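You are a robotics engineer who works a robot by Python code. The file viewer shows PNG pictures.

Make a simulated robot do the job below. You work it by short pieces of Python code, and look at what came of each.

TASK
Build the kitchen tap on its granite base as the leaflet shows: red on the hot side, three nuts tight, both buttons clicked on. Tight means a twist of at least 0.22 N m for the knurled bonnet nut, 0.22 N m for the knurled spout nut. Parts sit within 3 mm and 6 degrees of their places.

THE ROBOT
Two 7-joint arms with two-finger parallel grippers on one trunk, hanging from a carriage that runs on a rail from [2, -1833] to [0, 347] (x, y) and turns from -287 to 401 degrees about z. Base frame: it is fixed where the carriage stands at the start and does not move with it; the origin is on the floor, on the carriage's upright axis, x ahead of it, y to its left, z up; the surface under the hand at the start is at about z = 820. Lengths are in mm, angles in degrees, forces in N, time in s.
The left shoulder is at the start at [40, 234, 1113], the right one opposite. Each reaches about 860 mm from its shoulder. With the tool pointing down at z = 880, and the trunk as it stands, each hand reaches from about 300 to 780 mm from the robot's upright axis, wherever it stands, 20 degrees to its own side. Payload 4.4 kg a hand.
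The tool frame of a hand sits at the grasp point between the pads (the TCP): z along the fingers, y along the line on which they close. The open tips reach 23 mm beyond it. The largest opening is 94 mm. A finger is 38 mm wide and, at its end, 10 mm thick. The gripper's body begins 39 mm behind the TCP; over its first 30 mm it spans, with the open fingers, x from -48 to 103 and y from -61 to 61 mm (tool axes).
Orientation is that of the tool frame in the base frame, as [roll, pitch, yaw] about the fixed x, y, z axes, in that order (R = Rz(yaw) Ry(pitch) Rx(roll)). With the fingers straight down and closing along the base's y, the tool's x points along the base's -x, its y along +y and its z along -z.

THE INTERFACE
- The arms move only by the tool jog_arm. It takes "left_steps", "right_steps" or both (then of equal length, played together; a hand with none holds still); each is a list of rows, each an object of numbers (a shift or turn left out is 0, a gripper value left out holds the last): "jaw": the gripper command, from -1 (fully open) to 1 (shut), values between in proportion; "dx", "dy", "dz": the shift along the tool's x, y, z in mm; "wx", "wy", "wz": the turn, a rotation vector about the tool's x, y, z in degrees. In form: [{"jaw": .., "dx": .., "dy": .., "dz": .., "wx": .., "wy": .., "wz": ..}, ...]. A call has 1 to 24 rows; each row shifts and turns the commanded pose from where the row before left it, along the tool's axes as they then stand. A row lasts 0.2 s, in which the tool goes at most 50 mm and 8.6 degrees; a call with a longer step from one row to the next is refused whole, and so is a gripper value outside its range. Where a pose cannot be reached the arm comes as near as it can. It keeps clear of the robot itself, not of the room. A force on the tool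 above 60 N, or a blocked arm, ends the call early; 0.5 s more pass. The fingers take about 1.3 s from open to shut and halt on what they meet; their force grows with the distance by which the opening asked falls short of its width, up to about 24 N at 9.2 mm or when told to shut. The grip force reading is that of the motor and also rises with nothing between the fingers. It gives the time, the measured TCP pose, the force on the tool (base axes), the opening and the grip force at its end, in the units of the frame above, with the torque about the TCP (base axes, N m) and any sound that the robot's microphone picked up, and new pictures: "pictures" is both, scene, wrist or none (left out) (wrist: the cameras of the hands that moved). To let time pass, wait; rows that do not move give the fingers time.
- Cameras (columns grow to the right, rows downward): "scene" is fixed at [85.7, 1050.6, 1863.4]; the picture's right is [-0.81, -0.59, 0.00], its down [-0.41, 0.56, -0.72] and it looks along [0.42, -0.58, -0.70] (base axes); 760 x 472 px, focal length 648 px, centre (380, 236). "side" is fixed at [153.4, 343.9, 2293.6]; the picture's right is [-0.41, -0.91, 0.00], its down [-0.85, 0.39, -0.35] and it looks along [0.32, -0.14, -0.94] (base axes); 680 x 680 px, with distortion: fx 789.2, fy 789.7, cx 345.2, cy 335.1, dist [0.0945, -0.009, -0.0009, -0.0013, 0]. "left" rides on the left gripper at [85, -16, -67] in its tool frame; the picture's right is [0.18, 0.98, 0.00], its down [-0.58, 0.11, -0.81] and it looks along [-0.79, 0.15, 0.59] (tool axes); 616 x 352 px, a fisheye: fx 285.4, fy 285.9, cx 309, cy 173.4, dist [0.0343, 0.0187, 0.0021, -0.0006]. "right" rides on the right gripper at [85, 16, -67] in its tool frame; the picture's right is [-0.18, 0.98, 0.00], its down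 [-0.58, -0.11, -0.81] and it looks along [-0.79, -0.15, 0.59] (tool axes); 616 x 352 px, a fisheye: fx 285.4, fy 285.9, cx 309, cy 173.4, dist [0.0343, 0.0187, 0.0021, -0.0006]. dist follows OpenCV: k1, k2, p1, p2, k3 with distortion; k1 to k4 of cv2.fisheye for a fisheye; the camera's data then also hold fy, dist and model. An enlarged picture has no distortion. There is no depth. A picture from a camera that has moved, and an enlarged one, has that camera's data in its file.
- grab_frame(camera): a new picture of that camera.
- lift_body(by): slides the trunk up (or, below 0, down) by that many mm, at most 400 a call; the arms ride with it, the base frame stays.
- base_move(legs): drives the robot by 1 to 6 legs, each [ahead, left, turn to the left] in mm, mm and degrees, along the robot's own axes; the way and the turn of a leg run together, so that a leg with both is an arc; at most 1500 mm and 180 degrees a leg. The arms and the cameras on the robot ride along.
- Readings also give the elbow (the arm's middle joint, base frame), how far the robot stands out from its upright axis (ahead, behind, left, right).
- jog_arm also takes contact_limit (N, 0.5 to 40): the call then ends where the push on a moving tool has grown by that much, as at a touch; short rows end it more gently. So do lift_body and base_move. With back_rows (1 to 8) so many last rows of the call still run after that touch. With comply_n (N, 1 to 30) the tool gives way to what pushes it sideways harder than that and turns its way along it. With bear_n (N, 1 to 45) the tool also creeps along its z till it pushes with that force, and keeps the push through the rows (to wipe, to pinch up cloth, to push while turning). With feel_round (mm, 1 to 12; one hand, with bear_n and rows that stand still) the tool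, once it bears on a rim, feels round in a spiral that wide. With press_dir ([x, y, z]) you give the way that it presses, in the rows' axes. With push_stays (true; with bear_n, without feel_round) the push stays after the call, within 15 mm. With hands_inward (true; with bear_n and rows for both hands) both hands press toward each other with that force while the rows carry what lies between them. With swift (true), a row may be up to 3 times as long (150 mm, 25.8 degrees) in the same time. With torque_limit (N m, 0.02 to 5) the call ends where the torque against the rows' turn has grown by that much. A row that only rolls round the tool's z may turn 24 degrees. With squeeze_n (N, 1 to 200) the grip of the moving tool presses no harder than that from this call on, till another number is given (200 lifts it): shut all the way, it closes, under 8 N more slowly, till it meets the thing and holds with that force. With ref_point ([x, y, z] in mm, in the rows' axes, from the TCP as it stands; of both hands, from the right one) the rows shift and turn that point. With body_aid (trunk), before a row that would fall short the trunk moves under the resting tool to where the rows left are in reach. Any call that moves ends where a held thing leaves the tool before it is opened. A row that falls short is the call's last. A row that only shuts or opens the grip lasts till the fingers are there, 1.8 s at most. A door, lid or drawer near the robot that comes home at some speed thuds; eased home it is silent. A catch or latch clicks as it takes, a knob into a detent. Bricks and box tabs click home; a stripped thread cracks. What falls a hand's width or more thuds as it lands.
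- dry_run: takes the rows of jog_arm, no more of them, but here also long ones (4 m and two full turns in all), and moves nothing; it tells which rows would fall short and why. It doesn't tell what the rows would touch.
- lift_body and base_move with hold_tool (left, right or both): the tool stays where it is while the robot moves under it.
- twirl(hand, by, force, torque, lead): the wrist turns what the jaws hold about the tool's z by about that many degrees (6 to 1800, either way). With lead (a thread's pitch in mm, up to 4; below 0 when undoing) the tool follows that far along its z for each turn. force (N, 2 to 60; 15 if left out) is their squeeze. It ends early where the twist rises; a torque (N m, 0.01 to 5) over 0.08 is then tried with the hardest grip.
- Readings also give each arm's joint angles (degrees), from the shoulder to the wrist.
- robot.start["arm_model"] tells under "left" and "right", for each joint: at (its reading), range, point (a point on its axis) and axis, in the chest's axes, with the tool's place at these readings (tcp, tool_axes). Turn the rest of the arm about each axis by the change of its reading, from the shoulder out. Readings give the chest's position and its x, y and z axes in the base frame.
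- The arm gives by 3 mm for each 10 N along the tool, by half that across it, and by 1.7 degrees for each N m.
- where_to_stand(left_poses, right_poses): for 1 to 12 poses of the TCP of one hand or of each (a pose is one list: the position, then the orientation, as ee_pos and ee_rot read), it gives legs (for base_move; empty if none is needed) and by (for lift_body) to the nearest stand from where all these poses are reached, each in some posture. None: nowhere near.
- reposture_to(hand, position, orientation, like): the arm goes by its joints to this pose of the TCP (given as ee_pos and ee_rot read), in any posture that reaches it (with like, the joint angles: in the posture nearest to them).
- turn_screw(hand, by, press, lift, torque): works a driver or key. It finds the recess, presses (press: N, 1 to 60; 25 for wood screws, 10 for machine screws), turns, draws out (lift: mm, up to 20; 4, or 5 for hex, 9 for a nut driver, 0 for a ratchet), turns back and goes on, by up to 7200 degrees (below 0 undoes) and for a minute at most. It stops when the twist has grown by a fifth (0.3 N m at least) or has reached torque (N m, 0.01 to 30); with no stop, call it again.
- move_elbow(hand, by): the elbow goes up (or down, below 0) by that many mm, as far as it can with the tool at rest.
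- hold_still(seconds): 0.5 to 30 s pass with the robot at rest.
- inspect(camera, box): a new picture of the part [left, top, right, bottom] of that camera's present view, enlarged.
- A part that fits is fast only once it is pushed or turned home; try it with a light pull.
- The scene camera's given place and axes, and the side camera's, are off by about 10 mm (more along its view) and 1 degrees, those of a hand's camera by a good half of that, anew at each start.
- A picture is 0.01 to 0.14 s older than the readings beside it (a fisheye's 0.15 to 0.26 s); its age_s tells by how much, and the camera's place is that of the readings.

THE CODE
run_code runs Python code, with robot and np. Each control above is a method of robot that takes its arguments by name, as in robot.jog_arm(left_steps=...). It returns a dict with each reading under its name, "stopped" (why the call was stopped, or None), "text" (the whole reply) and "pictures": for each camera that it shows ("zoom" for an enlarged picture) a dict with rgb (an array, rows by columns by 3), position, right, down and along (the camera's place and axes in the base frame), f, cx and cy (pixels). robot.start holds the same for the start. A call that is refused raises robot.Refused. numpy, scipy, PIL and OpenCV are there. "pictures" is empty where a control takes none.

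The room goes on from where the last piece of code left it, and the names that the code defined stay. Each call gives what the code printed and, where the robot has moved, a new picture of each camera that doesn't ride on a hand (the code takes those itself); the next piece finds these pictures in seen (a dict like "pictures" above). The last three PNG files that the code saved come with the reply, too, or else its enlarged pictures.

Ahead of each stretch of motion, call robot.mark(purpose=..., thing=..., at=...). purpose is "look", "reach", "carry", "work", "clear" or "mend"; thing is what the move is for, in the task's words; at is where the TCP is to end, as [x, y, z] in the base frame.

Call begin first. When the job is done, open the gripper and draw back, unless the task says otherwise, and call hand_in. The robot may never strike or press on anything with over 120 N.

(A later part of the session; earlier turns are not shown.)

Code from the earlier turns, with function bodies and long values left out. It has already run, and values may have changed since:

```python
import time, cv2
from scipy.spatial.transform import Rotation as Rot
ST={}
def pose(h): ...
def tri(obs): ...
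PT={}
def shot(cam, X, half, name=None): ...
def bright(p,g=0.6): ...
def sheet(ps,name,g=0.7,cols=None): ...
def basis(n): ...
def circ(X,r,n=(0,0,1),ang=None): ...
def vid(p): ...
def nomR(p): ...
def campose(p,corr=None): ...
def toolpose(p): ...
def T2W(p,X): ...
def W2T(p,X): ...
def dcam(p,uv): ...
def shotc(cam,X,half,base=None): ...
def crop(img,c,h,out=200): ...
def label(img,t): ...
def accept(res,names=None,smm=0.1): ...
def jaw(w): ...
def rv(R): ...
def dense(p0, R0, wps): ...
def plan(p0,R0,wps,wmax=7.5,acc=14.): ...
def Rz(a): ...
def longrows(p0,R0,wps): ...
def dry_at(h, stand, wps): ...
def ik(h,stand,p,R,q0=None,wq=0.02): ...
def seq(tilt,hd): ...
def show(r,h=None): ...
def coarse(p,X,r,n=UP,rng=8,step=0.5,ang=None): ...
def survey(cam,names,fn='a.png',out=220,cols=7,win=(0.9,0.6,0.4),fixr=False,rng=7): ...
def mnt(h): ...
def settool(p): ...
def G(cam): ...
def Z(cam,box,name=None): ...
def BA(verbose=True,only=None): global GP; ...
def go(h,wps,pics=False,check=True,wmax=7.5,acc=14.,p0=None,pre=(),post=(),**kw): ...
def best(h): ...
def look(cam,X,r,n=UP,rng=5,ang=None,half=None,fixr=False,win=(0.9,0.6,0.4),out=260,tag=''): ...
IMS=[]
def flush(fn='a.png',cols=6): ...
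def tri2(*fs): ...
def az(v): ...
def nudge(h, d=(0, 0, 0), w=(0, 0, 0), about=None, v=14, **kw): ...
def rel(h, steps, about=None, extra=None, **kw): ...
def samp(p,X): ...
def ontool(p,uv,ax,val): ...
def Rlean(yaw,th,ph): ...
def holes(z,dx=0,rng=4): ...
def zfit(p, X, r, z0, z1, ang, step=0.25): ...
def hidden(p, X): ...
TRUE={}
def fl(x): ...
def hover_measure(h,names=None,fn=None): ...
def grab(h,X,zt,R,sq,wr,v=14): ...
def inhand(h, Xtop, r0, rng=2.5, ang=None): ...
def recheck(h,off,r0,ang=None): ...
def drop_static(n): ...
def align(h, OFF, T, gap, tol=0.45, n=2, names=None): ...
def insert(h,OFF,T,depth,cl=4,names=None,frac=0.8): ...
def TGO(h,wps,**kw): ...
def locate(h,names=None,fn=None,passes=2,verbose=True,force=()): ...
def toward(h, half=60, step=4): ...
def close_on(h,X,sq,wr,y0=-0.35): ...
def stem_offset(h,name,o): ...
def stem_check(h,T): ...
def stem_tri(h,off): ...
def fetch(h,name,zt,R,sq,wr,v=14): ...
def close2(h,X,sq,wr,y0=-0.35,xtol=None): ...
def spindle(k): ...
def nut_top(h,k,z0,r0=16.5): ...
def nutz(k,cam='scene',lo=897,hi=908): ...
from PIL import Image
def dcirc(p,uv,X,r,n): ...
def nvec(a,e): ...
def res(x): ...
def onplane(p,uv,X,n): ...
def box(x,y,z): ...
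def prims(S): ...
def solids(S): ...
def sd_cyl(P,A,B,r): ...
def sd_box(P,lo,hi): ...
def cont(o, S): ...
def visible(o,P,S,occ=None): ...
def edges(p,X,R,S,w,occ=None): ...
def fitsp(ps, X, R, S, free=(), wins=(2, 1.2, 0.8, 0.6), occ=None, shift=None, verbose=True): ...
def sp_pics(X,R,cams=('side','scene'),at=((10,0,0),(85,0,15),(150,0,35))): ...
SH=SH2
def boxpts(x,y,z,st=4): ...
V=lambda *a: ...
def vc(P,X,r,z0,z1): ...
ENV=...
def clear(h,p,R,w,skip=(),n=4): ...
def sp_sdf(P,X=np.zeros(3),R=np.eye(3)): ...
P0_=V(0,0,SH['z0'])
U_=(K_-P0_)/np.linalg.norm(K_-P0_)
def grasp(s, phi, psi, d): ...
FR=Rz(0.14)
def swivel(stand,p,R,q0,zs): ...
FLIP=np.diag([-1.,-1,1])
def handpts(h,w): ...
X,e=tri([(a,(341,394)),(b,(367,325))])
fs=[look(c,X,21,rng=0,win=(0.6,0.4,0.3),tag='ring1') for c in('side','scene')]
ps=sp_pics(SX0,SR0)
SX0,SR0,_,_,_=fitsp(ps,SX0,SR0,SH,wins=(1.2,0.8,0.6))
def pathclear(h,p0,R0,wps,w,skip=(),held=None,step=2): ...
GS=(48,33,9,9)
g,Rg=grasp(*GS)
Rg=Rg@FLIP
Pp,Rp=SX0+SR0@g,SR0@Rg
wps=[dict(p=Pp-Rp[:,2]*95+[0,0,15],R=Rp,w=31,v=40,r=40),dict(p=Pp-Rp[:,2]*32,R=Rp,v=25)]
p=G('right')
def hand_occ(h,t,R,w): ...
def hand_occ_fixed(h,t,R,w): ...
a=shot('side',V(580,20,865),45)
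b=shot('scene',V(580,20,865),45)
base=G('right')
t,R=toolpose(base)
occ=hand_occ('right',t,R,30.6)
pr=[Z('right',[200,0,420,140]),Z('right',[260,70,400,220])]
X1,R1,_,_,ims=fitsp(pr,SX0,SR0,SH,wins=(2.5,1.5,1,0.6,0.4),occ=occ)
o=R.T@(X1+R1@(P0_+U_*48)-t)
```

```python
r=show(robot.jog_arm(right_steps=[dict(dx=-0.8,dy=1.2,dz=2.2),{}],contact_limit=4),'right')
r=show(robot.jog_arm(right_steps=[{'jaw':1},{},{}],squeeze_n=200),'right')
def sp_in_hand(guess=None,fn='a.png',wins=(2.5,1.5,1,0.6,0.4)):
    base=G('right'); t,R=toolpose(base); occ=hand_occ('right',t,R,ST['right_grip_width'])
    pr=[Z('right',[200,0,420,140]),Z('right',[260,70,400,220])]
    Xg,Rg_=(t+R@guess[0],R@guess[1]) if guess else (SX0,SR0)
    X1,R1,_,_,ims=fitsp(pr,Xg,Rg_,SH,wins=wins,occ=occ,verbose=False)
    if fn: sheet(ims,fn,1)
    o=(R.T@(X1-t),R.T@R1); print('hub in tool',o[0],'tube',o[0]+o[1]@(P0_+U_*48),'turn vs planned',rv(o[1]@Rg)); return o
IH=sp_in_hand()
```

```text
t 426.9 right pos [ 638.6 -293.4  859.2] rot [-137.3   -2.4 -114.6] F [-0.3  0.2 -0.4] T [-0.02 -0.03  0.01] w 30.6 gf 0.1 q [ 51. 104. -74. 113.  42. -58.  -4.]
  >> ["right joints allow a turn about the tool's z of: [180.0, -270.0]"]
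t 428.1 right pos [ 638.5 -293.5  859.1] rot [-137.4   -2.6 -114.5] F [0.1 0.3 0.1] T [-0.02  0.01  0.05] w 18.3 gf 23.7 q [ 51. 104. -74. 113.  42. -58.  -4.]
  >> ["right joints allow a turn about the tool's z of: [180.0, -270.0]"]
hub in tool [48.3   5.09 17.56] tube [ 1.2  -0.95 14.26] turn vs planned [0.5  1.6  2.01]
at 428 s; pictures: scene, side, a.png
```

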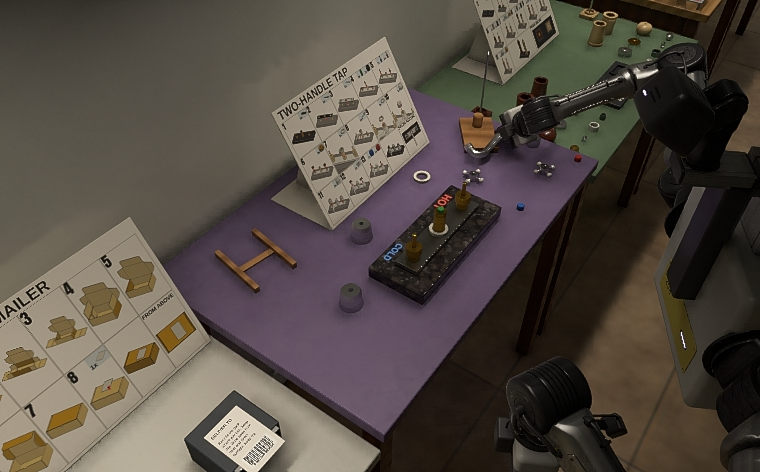

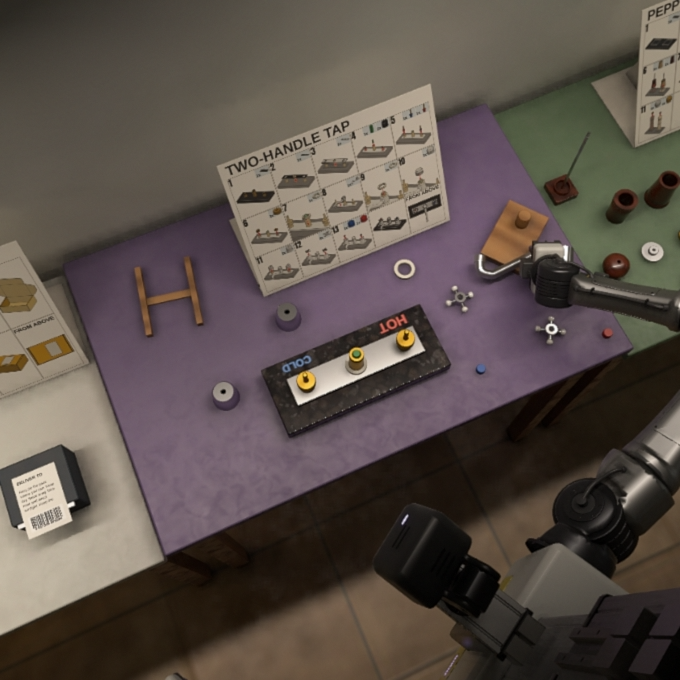

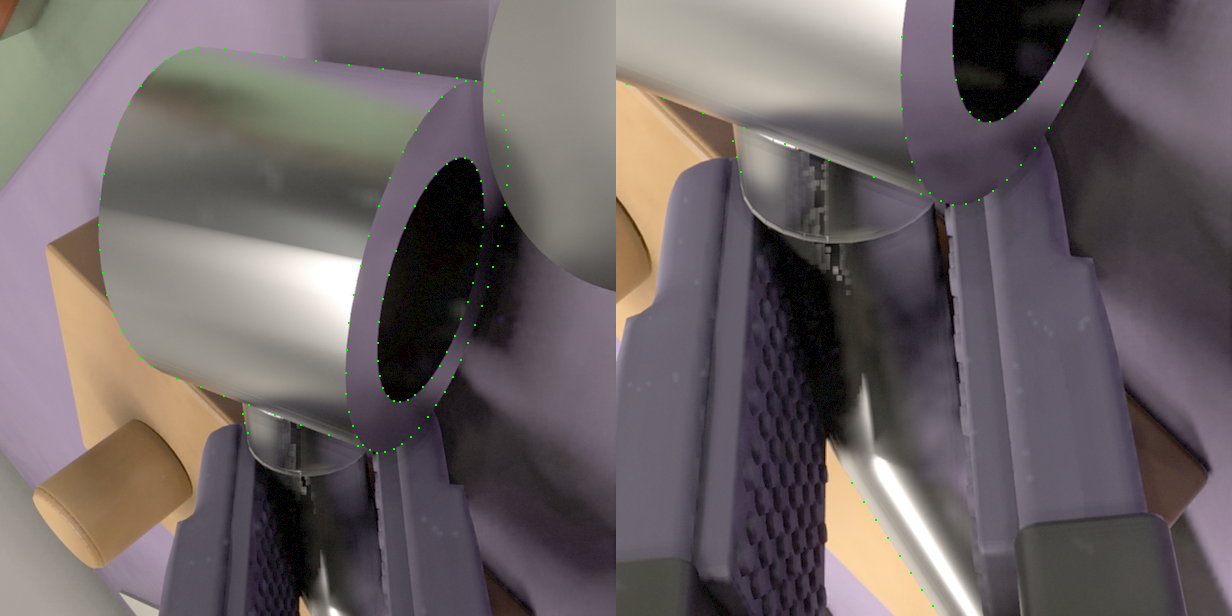

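```python
FX=V(PT['mid'][0],PT['mid'][1],893.0); Rq=FR@IH[1].T; Pq=FX-Rq@IH[0]
robot.mark(purpose='carry',thing='spout',at=fl(Pq))
r=rel('right',[(0,0,4),(0,0,9),(0,0,12),(0,0,10),(0,0,5),{},{},{}])
IH=sp_in_hand(IH)
```

```text
t 429.8 right pos [ 638.8 -293.4  895.8] rot [-137.4   -2.6 -114.5] F [-0.5 -0.2 -2.1] T [-0.01  0.02  0.02] w 18.3 gf 23.7 q [ 56. 105. -72. 114.  47. -61.  -9.]
  >> ["right joints allow a turn about the tool's z of: [190.0, -260.0]"]
  err [ 0.72  0.39 -3.17] [ 0.09 -0.03 -0.05]
hub in tool [48.27  5.14 17.57] tube [ 1.32 -1.47 13.44] turn vs planned [0.6  0.6  2.73]
at 430 s; pictures: scene, side, a.png
```

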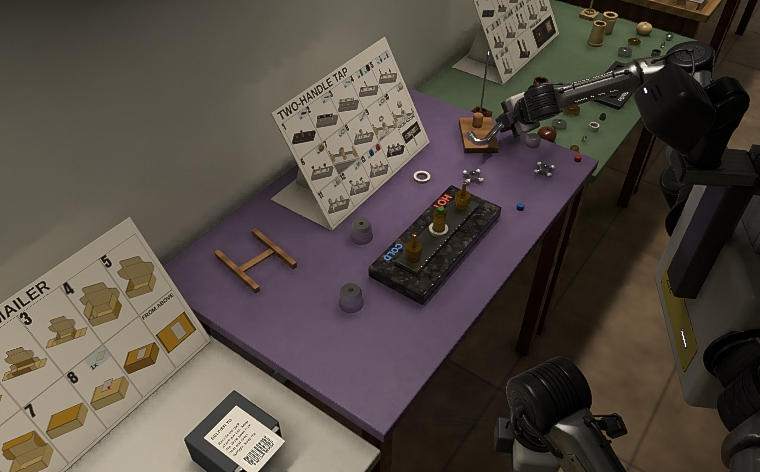

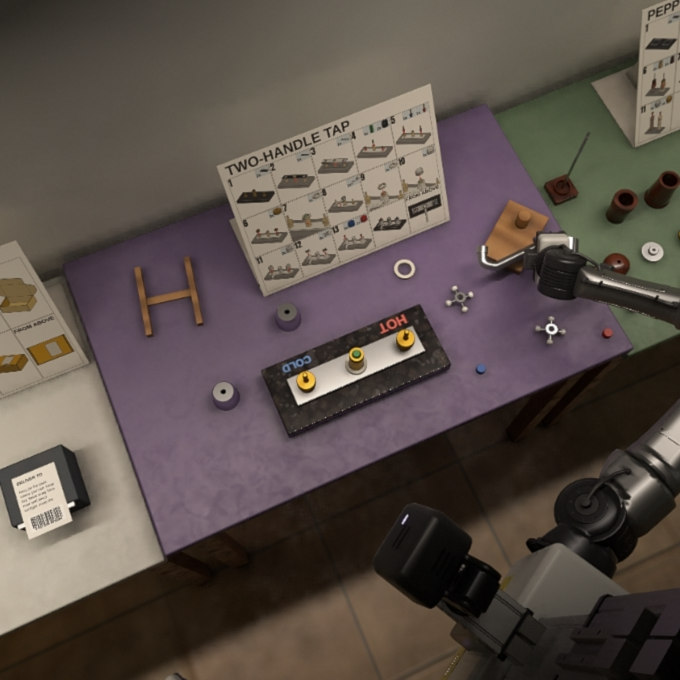

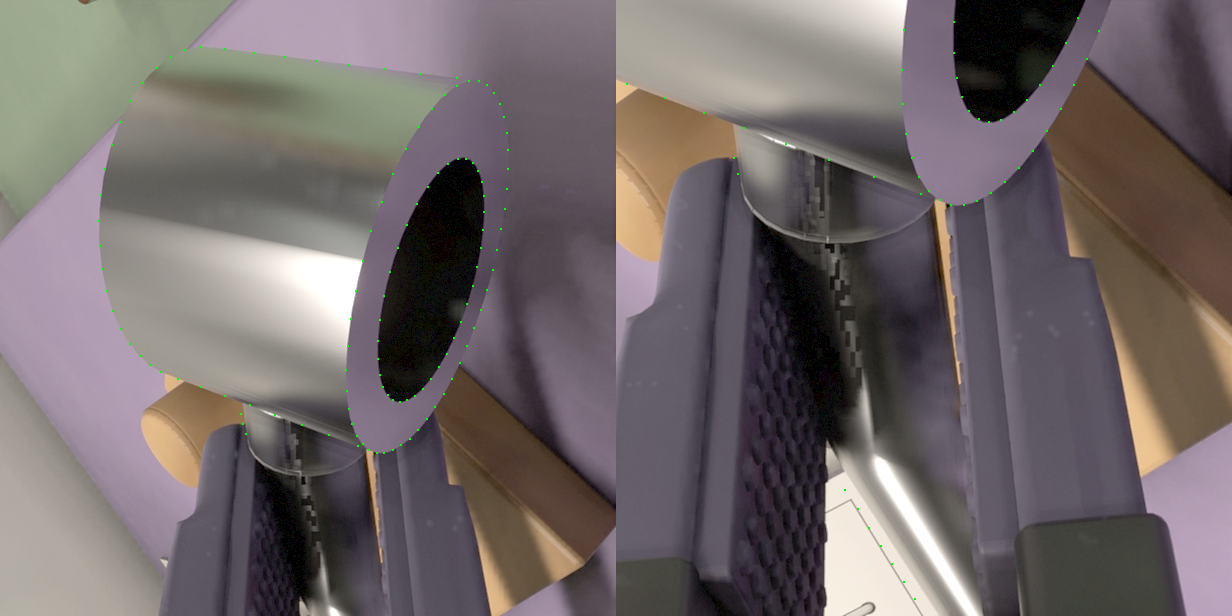

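```python
IH=(Rq.T@(FX-Pq),Rq.T@FR); ENV.pop('spout',None)
ENV['plate']=lambda P:sd_box(P,(551,3,800),(609,268,868)); ENV['mid']=lambda P:np.minimum(vc(P,PT['mid'],13.5,860,933.5),vc(P,PT['mid'],21,860,875))
def sp_surface():
    P=[]
    for A,B,r in solids(SH):
        d=(B-A)/np.linalg.norm(B-A)
        for x in np.linspace(A,B,max(2,int(np.linalg.norm(B-A)/6))): P.append(circ(x,r,d,np.arange(0,360,20)))
    return np.concatenate(P)
HELD=IH[0]+sp_surface()@IH[1].T
t,R=best('right'); Rm=R@Rot.from_rotvec(np.radians(rv(R.T@Rq))*0.25).as_matrix()
wps=[dict(p=t+[-5,50,85],R=Rm,v=30,r=60),dict(p=Pq+[0,-45,105],R=Rq,v=35,r=40),dict(p=Pq+[0,0,69],R=Rq,v=18)]
print(pathclear('right',t,R,wps,18.3,held=HELD,step=1)); print('final',clear('right',Pq,Rq,24,n=6))
r=TGO('right',wps,wmax=6)
print(ST['right_elbow'])
Image.fromarray(bright(G('right'),0.7)).save('a.png'); sheet([shot('side',FX+[20,0,50],70),shot('scene',FX+[20,0,50],60)],'b.png',0.6)
```

```text
(21, [((12.9, 21), ('held', 'mid')), ((17.8, 0), ('held', 'cap')), ((20.6, 21), ('finger', 'mid')), ((23.3, 0), ('finger', 'board')), ((24.4, 14), ('held', 'hot')), ((31.4, 18), ('held', 'leaflet'))])
final [(4.0, 'finger', 'plate'), (10.7, 'finger', 'mid'), (14.7, 'housing', 'plate'), (15.1, 'bracket', 'hot'), (17.5, 'housing', 'hot'), (18.6, 'finger', 'granite')]
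Traceback (most recent call last):
  File "code121", line 13, in <module>
    r=TGO('right',wps,wmax=6)
  File "code72", line 6, in TGO
    kw.setdefault('post',[{},{},{}]); return go(h,wps,p0=TRUE.pop(h,None) or best(h),**kw)
                                                                             ~~~~^^^
  File "code28", line 62, in best
    t,R=pose(h); q=G(h)['tool']; return (t+q[0])/2, R@Rot.from_rotvec(np.radians(rv(R.T@q[1])/2)).as_matrix()
        ~~~~^^^
  File "code8", line 12, in pose
    def pose(h): return np.array(ST[h+'_ee_pos'],float),Rm(ST[h+'_ee_rot'])
                                                        ~~^^^^^^^^^^^^^^^^^
TypeError: 'numpy.ndarray' object is not callable
at 430 s; pictures: none, as the robot has not moved
```

```python
def Rm(e): return Rot.from_euler('xyz',e,degrees=True).as_matrix()
t,R=best('right'); print(t,rv(pose('right')[1]@G('right')['tool'][1].T))
r=TGO('right',wps,wmax=6)
print(ST['right_elbow'])
Image.fromarray(bright(G('right'),0.7)).save('a.png'); sheet([shot('side',FX+[20,0,50],70),shot('scene',FX+[20,0,50],60)],'b.png',0.6)
```

```text
[ 638.69 -292.75  895.31] [-0.06  0.01  0.13]
t 435.7 right pos [629.1 123.3 972.5] rot [ 123.3    4.9 -172.7] F [ 0.6  0.5 -2.1] T [-0.07  0.   -0.02] w 18.2 gf 24.4 q [ 60.  65. -51. 101. 114. -57.  43.]
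  >> ["right joints allow a turn about the tool's z of: [130.0, -220.0]"]
  rows 27 err [-0.22 -0.79  0.84] [-0.18  0.23 -0.17] cam err [ 1.1  -2.2   1.49] [-0.01  0.17 -0.17]
[454.2, -271.1, 991.2]
at 436 s; pictures: scene, side, a.png, b.png
```

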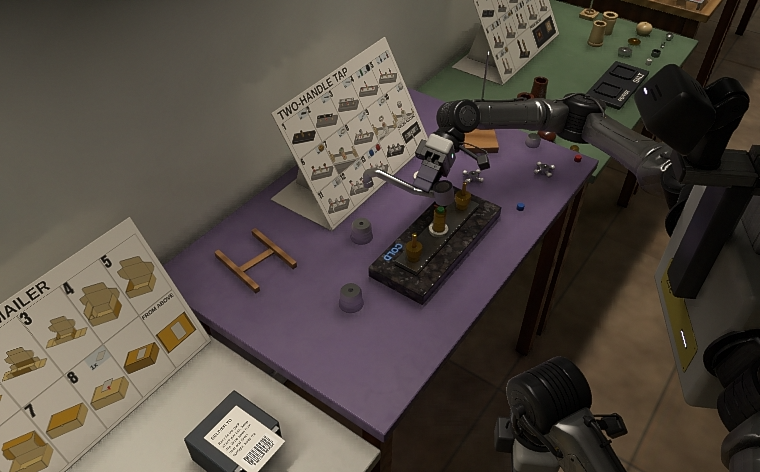

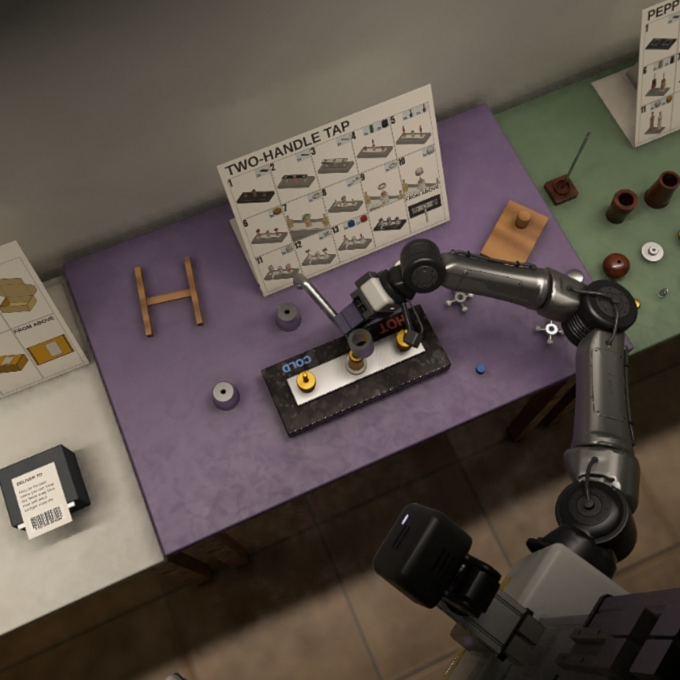

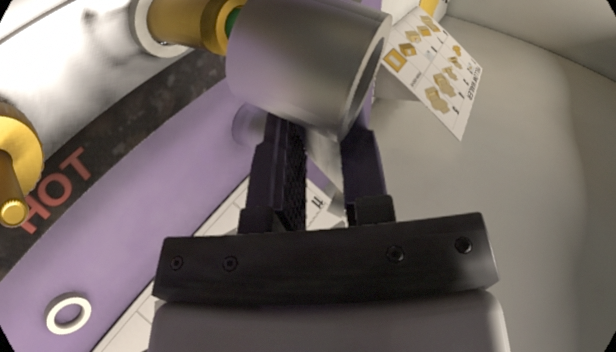

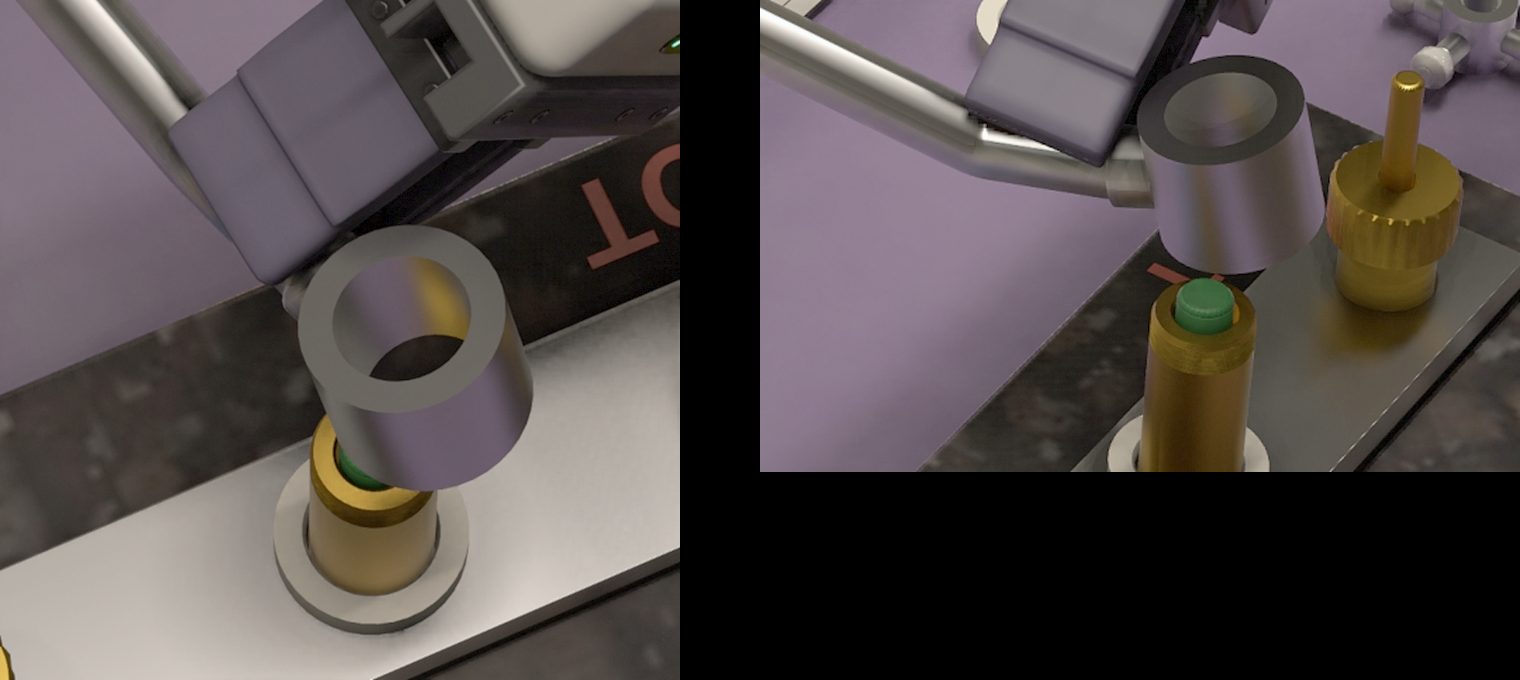

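```python
pa,pb=shot('side',FX+[20,0,50],70),shot('scene',FX+[20,0,50],60)
Tc,e=tri([(pa,(402,318)),(pb,(461,110))]); print('hub top',Tc,e)
s_=G('side'); c_=G('scene'); Ae,e=tri([(s_,(299,279)),(c_,(368,181))]); print('aer',Ae,e)
Bc,e=tri([(pa,(429,395)),(pb,(481,220))]); print('hub bottom',Bc,e)
n=(Tc-Bc)/np.linalg.norm(Tc-Bc); Xc=(Tc+Bc)/2; ex=Ae-Xc; ex-=n*(ex@n); ex/=np.linalg.norm(ex); Rc=np.c_[ex,np.cross(n,ex),n]; print(Rc,Rc.T@(Ae-Xc))
def sp_world(X,R,wins=(3,2,1.2,0.8,0.5),fn=True,hand=True):
    t,Rt=best('right'); of=hand_occ_fixed('right',t,Rt,ST['right_grip_width']) if hand else None
    ps=sp_pics(X,R); X,R,_,_,ims=fitsp(ps,X,R,SH,wins=wins,occ=of)
    if fn: sheet([cv2.resize(i,None,fx=.9,fy=.9,interpolation=cv2.INTER_AREA) for i in ims[:3]],'a.png',1); sheet([cv2.resize(i,None,fx=.8,fy=.8,interpolation=cv2.INTER_AREA) for i in ims[3:6]],'b.png',1)
    print('hub bottom - post top',X-R[:,2]*18-PT['mid'],'turn from upright',rv(R@FR.T)); return X,R
SXw,SRw=sp_world(Xc,Rc)
t,R=best('right'); IH2=(R.T@(SXw-t),R.T@SRw); print('slip in tool',rv(IH2[1]@IH[1].T),IH2[0]-IH[0])
for s_ in(28.5,40,48,56,64): print(s_,IH2[0]+IH2[1]@(P0_+U_*s_),IH[0]+IH[1]@(P0_+U_*s_))
```

```text
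hub top [584.82 127.86 987.21] [0.11 0.11]
aer [746.   176.4  957.15] [2.14 2.14]
hub bottom [578.71 123.72 951.48] [0.47 0.47]
[[ 0.94 -0.3   0.17]
 [ 0.28  0.95  0.11]
 [-0.19 -0.06  0.98]] [170.97  -0.    21.29]
spout [581.49 125.84 969.85] sd [0.02 0.02 0.03 0.05 0.03 0.01] med 0.047 n [124, 57, 43, 145, 114, 67] {} {}
hub bottom - post top [ -1.7  -11.54  24.73] turn from upright [-5.1  11.79 17.99]
slip in tool [ 1.86 22.04  0.09] [ -0.75   0.97 -10.35]
28.5 [21.49  0.49 16.73] [20.53 -0.3  16.78]
40 [10.36  0.06 19.62] [ 9.13 -0.68 15.3 ]
48 [ 2.63 -0.23 21.63] [ 1.2  -0.95 14.26]
56 [-5.11 -0.53 23.64] [-6.73 -1.21 13.23]
64 [-12.85  -0.83  25.65] [-14.66  -1.48  12.2 ]
at 436 s; pictures: a.png, b.png
```

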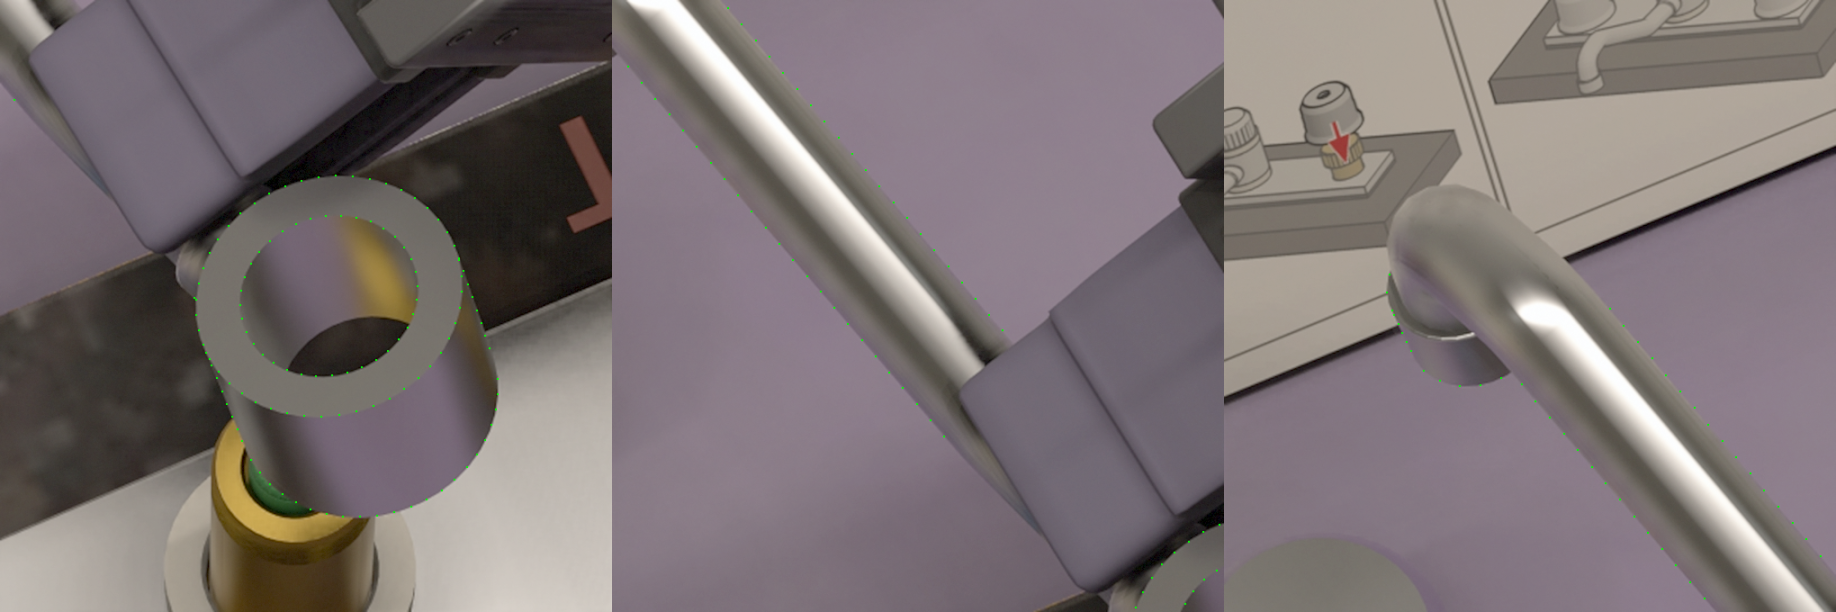

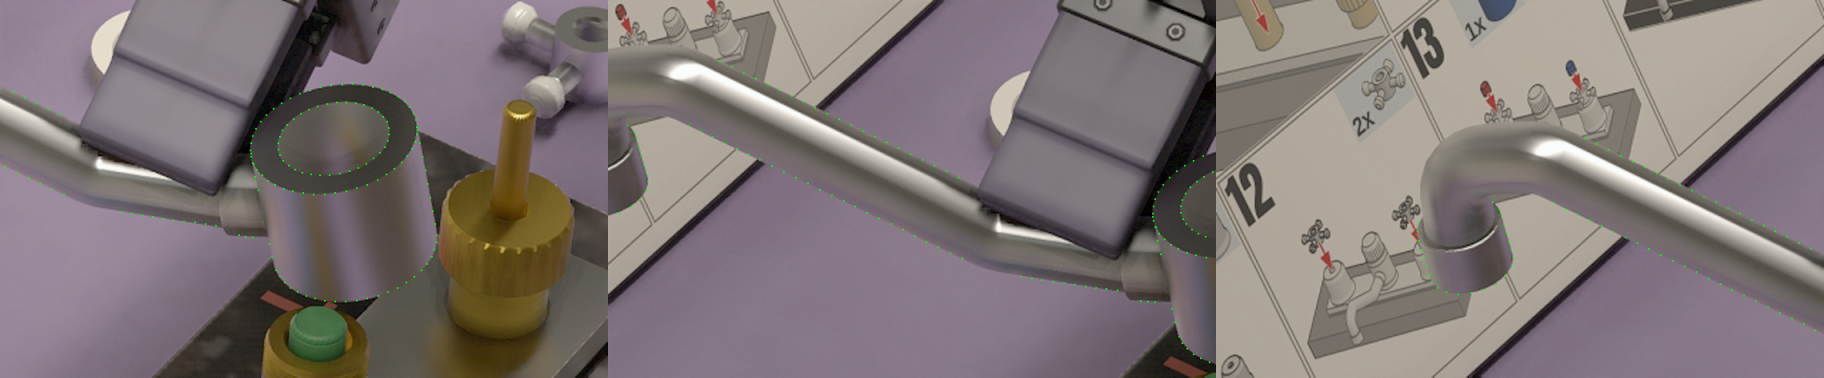

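```python
def place_pose(IH,azm,dz=0):
    Rq=Rz(azm)@IH[1].T; return FX+[0,0,dz]-Rq@IH[0],Rq
def tau(R,IH):
    r=R@(IH[0]+IH[1]@V(55,0,10)-V(21,0,16.7))/1000; return round(float(np.cross(r,[0,0,-2.1])@R[:,1]),4)
print('now',tau(R,IH2),'at the lift',tau(Rp,IH),'first plan',tau(place_pose(IH,0)[1],IH))
for azm in(0,8,12,16,20,25):
    P_,R_=place_pose(IH2,azm); print(azm,'tau',tau(R_,IH2),'turn',rv(R_@R.T).round(0),[(dz,clear('right',P_+[0,0,dz],R_,23,n=3)) for dz in(0,30)])
print(robot.dry_run(right_steps=longrows(t,R,[dict(zip('pR',place_pose(IH2,16,60))),dict(zip('pR',place_pose(IH2,16,0)))]))['text'])
```

```text
now 0.0326 at the lift 0.044 first plan 0.0305
0 tau 0.0279 turn [  5. -12. -18.] [(0, [(-12.0, 'housing', 'hot'), (-3.8, 'wrist', 'hot'), (6.3, 'housing', 'plate')]), (30, [(-3.5, 'housing', 'hot'), (5.9, 'wrist', 'hot'), (12.6, 'finger', 'mid')])]
8 tau 0.0279 turn [  6. -11. -10.] [(0, [(-3.5, 'wrist', 'hot'), (-3.1, 'housing', 'hot'), (2.8, 'bracket', 'hot')]), (30, [(6.9, 'housing', 'hot'), (10.3, 'wrist', 'hot'), (12.6, 'finger', 'mid')])]
12 tau 0.0279 turn [  6. -11.  -6.] [(0, [(-2.4, 'wrist', 'hot'), (2.3, 'bracket', 'hot'), (2.8, 'housing', 'hot')]), (30, [(12.6, 'finger', 'mid'), (13.8, 'housing', 'hot'), (14.3, 'wrist', 'hot')])]
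16 tau 0.0279 turn [  7. -11.  -2.] [(0, [(2.3, 'bracket', 'hot'), (2.5, 'wrist', 'hot'), (7.4, 'housing', 'plate')]), (30, [(12.6, 'finger', 'mid'), (18.8, 'wrist', 'hot'), (20.5, 'housing', 'hot')])]
20 tau 0.0279 turn [  7. -11.   2.] [(0, [(1.7, 'bracket', 'hot'), (7.2, 'finger', 'plate'), (7.5, 'finger', 'mid')]), (30, [(12.6, 'finger', 'mid'), (23.8, 'wrist', 'hot'), (27.0, 'housing', 'hot')])]
25 tau 0.0279 turn [  7. -10.   7.] [(0, [(2.1, 'bracket', 'hot'), (6.6, 'finger', 'plate'), (7.5, 'finger', 'mid')]), (30, [(12.6, 'finger', 'mid'), (23.0, 'cam', 'hot'), (26.1, 'bracket', 'hot')])]
every row is in reach
at 436 s; pictures: scene, side
```

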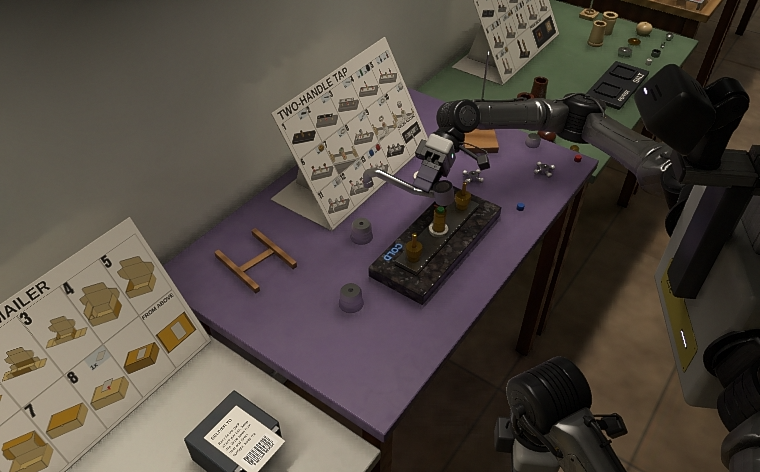

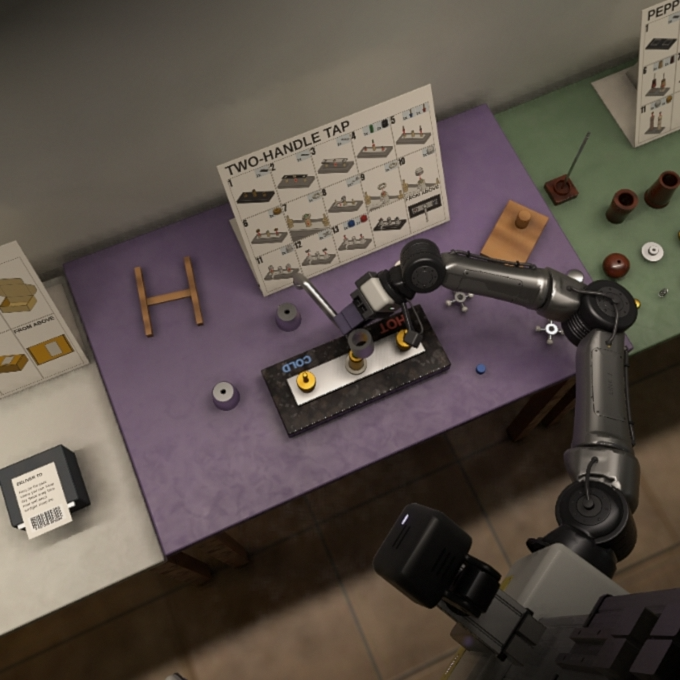

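```python
AZ=20.; P_,R_=place_pose(IH2,AZ,61)
robot.mark(purpose='carry',thing='spout',at=fl(place_pose(IH2,AZ,4)[0]))
r=TGO('right',[dict(p=P_,R=R_,v=6)],wmax=2.2,acc=3.)
t,R=best('right'); FR=Rz(AZ); SXw,SRw=sp_world(t+R@IH2[0],R@IH2[1])
IH3=(R.T@(SXw-t),R.T@SRw); print('slip in tool',rv(IH3[1]@IH2[1].T),IH3[0]-IH2[0])
```

```text
t 438.2 right pos [627.1 133.7 967.5] rot [ 117.5   16.4 -171.9] F [-0.9 -0.5 -2.4] T [-0.07  0.04  0.  ] w 18.2 gf 23.8 q [ 56.  66. -50. 104. 115. -46.  32.]
  >> ["right joints allow a turn about the tool's z of: [150.0, -210.0]"]
  rows 12 err [0.28 1.11 1.96] [0.08 0.1  0.1 ] cam err [0.19 0.1  0.84] [-0.05  0.07  0.1 ]
spout [580.21 135.43 954.64] sd [0.02 0.03 0.03 0.05 0.03 0.02] med 0.036 n [127, 50, 45, 146, 112, 69] {} {}
hub bottom - post top [0.37 0.16 9.08] turn from upright [-0.09  0.04  0.01]
slip in tool [ 0.13 -0.06 -0.  ] [ 0.11 -0.9   0.06]
at 438 s; pictures: scene, side, a.png, b.png
```

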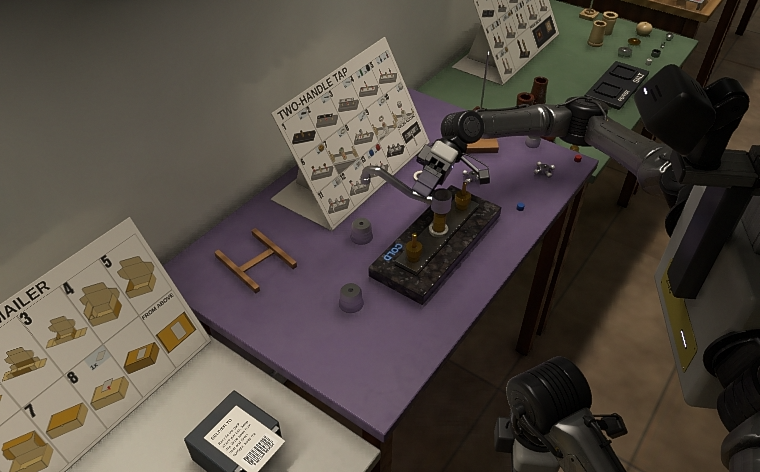

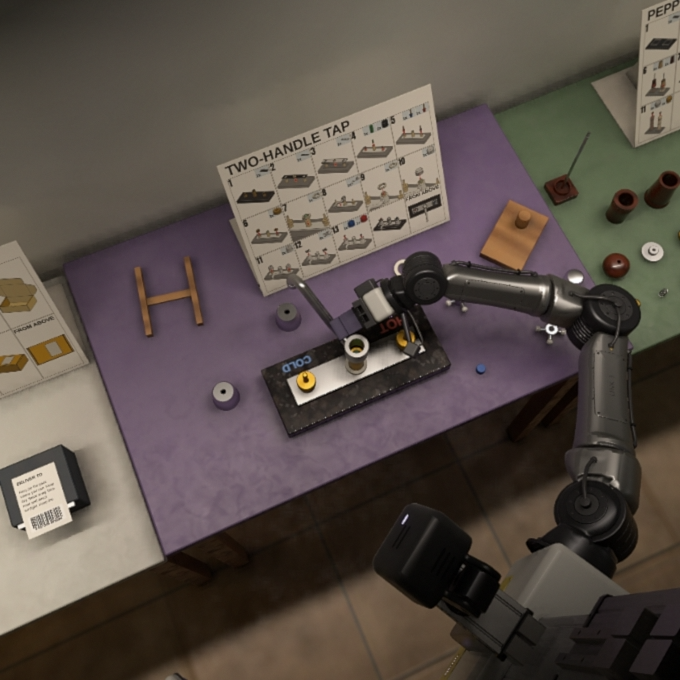

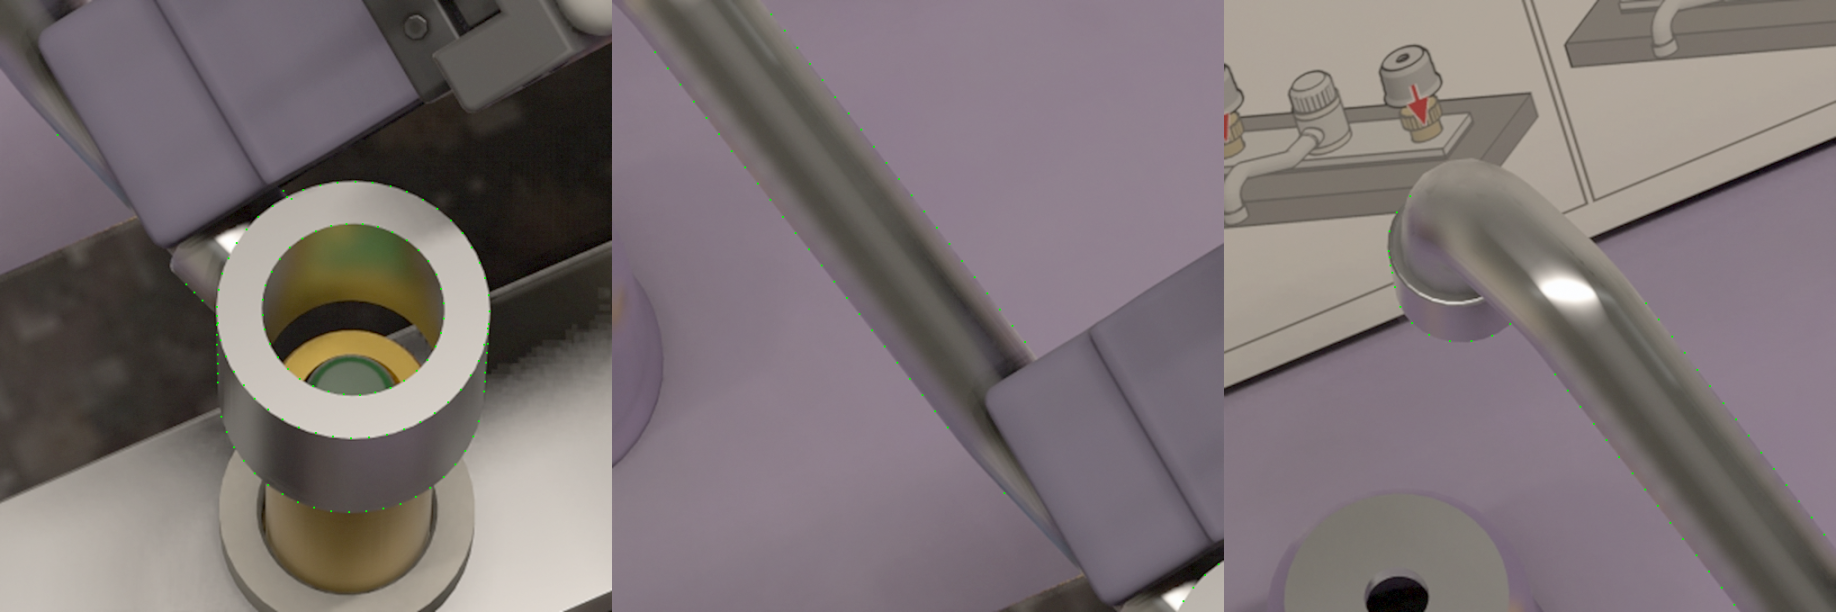

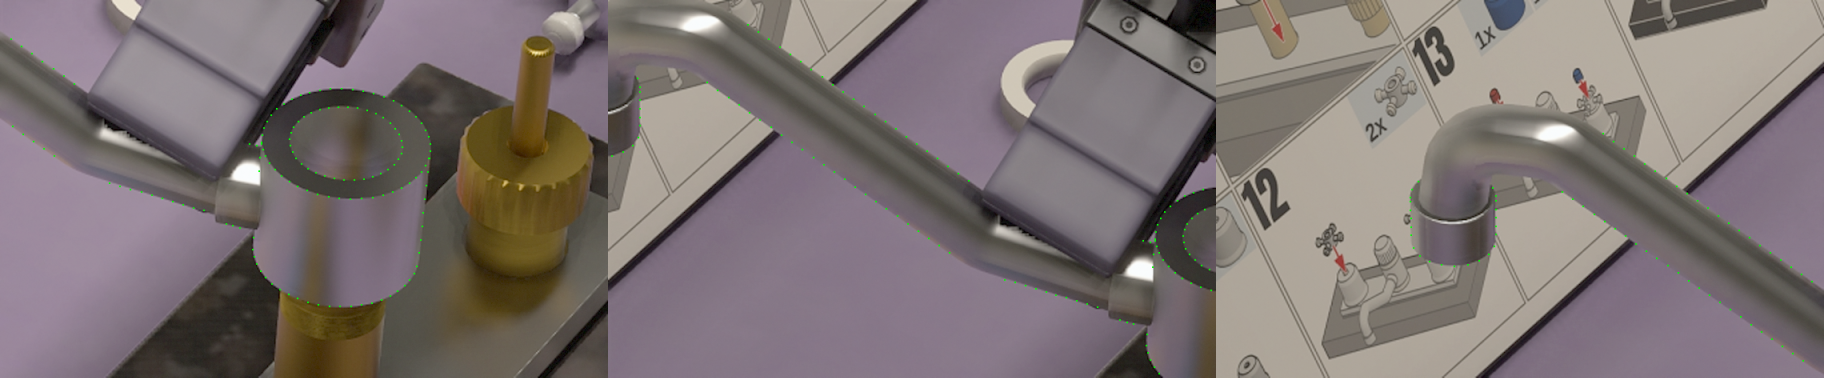

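```python
r=rel('right',[(-0.4,-0.1,-3),(0,0,-4),(0,0,-3),(0,0,-3),(0,0,-2),{},{}],contact_limit=2.5)
def sp_now(fn=True):
    global SXw,SRw,IH3
    t,R=best('right'); SXw,SRw=sp_world(t+R@IH3[0],R@IH3[1],fn=fn); I=(R.T@(SXw-t),R.T@SRw); print('slip in tool',rv(I[1]@IH3[1].T),I[0]-IH3[0]); IH3=I
sp_now()
```

```text
t 439.9 right pos [626.9 133.4 952.4] rot [ 117.5   16.4 -171.9] F [ 0.4 -1.1 -2.7] T [-0.07  0.03 -0.03] w 18.2 gf 24.0 q [ 54.  66. -50. 104. 115. -46.  30.]
STOPPED stopped in row 6 (right hand): the force on the tool changed by as much as was asked; the commanded pose now lies on the row's line, as far along as the tool got
  >> ["right joints allow a turn about the tool's z of: [150.0, -210.0]", "stopped in row 6 (right hand): the force on the tool changed by as much as was asked; the commanded pose now lies on the row's line, as far along as the tool got"]
  err [0.96 0.41 1.38] [ 0.   -0.08 -0.03]
spout [580.36 135.39 941.56] sd [0.02 0.03 0.03 0.05 0.03 0.02] med 0.037 n [126, 50, 44, 148, 110, 69] {} {}
hub bottom - post top [ 0.51  0.12 -4.  ] turn from upright [-0.1   0.08  0.05]
slip in tool [-0.02  0.1   0.08] [ 0.28  0.5  -0.61]
at 440 s; pictures: scene, side, a.png, b.png
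```

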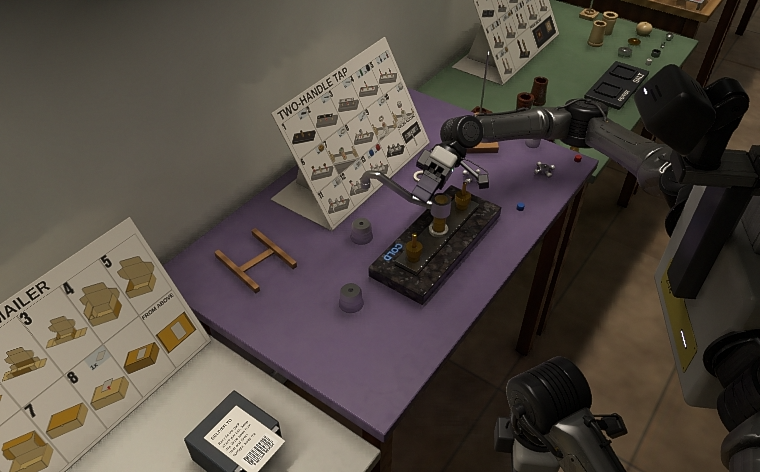

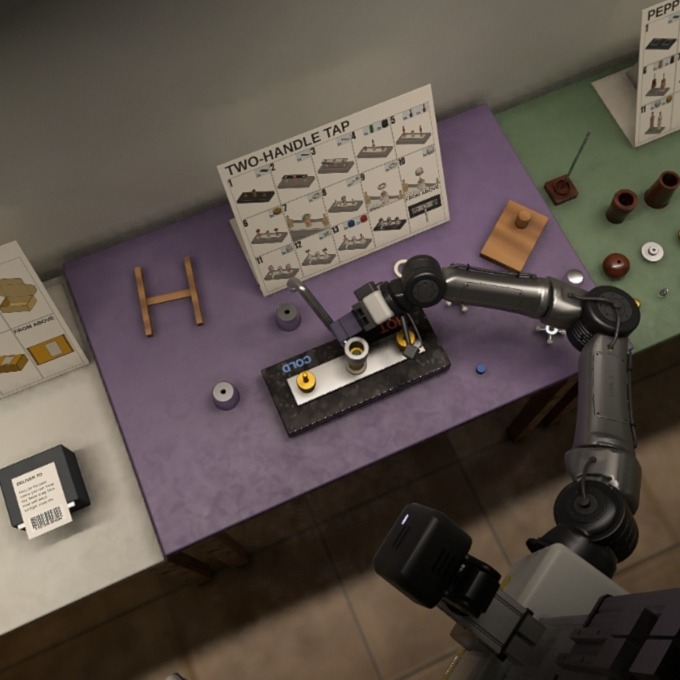

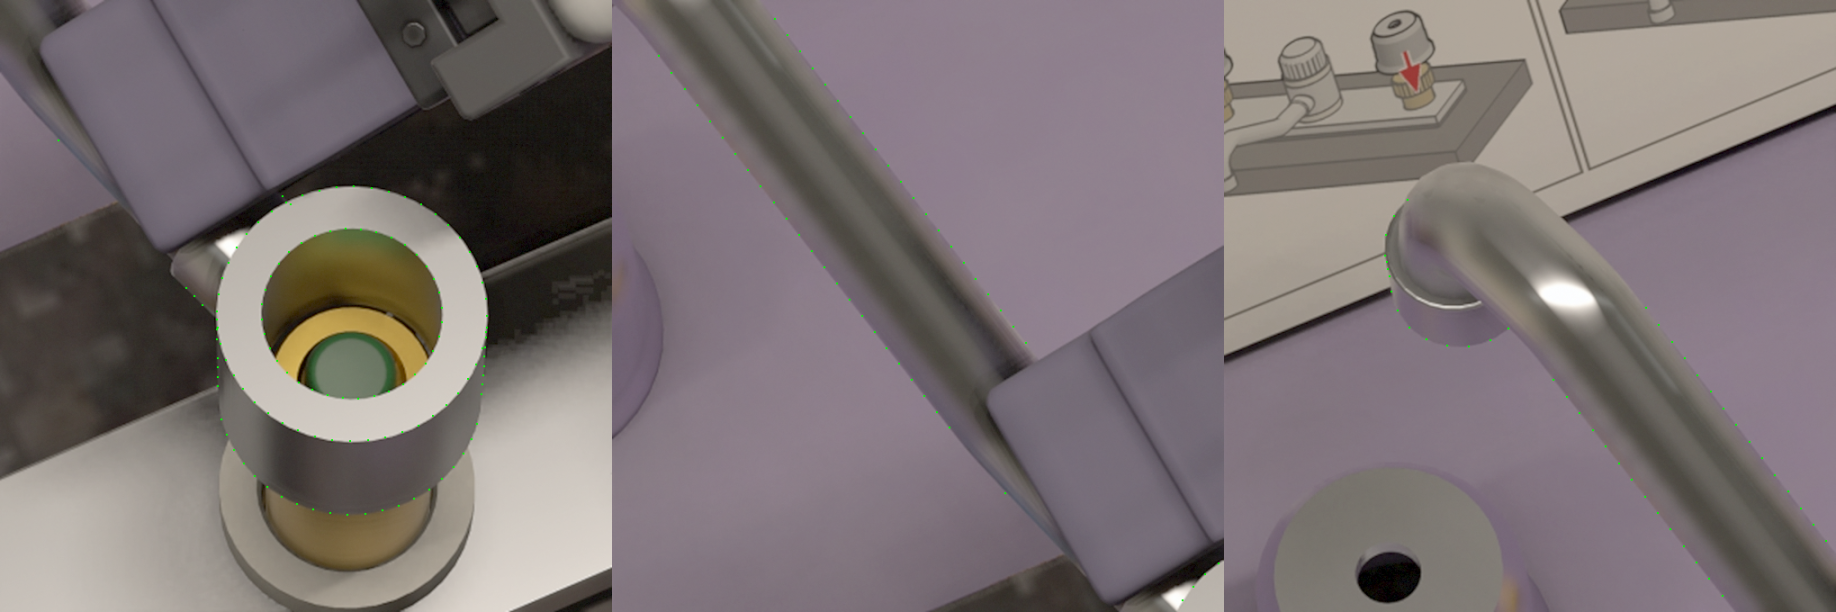

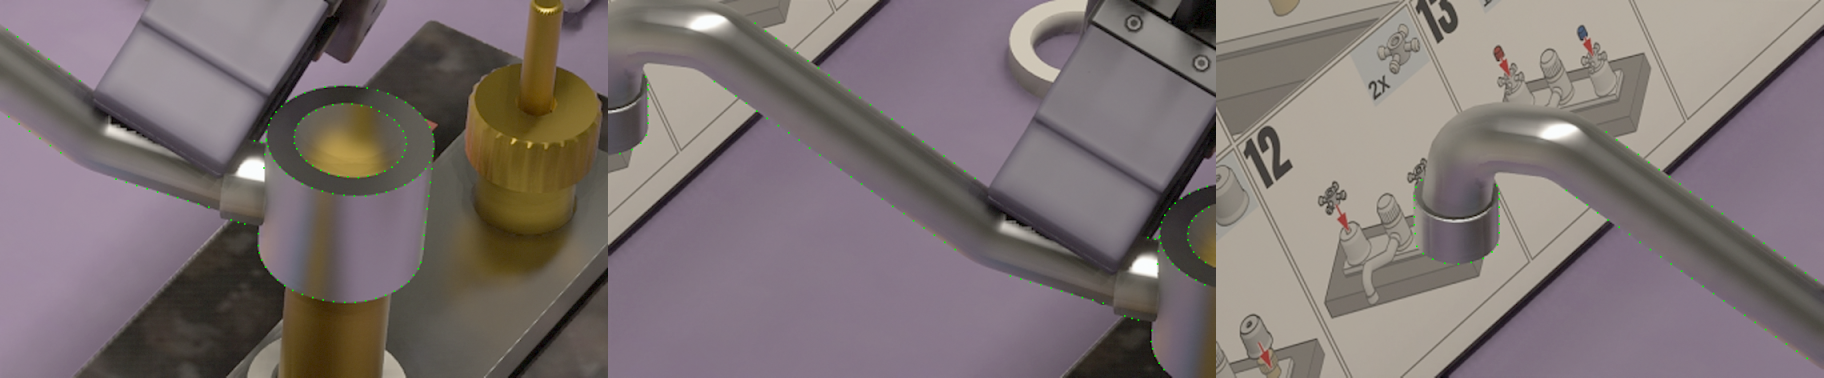

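```python
r=rel('right',[(-0.6,-0.1,-2),(0,0,-3),(0,0,-4),(0,0,-4),(0,0,-4),(0,0,-4),(0,0,-3),{},{}],contact_limit=4)
sp_now()
```

```text
t 441.9 right pos [626.8 134.1 928.6] rot [ 117.5   16.4 -171.9] F [-0.1  0.2 -2.5] T [-0.05  0.03 -0.03] w 18.2 gf 24.6 q [ 52.  65. -50. 103. 115. -44.  28.]
  >> ["right joints allow a turn about the tool's z of: [150.0, -200.0]"]
  err [ 0.05  0.21 -1.07] [-0.    0.08 -0.03]
spout [580.25 135.49 917.27] sd [0.02 0.02 0.03 0.05 0.03 0.02] med 0.037 n [125, 50, 47, 148, 112, 68] {} {}
hub bottom - post top [  0.36   0.19 -28.3 ] turn from upright [-0.18  0.2  -0.01]
slip in tool [0.08 0.02 0.05] [-0.63  0.45 -0.34]
at 442 s; pictures: scene, side, a.png, b.png
```

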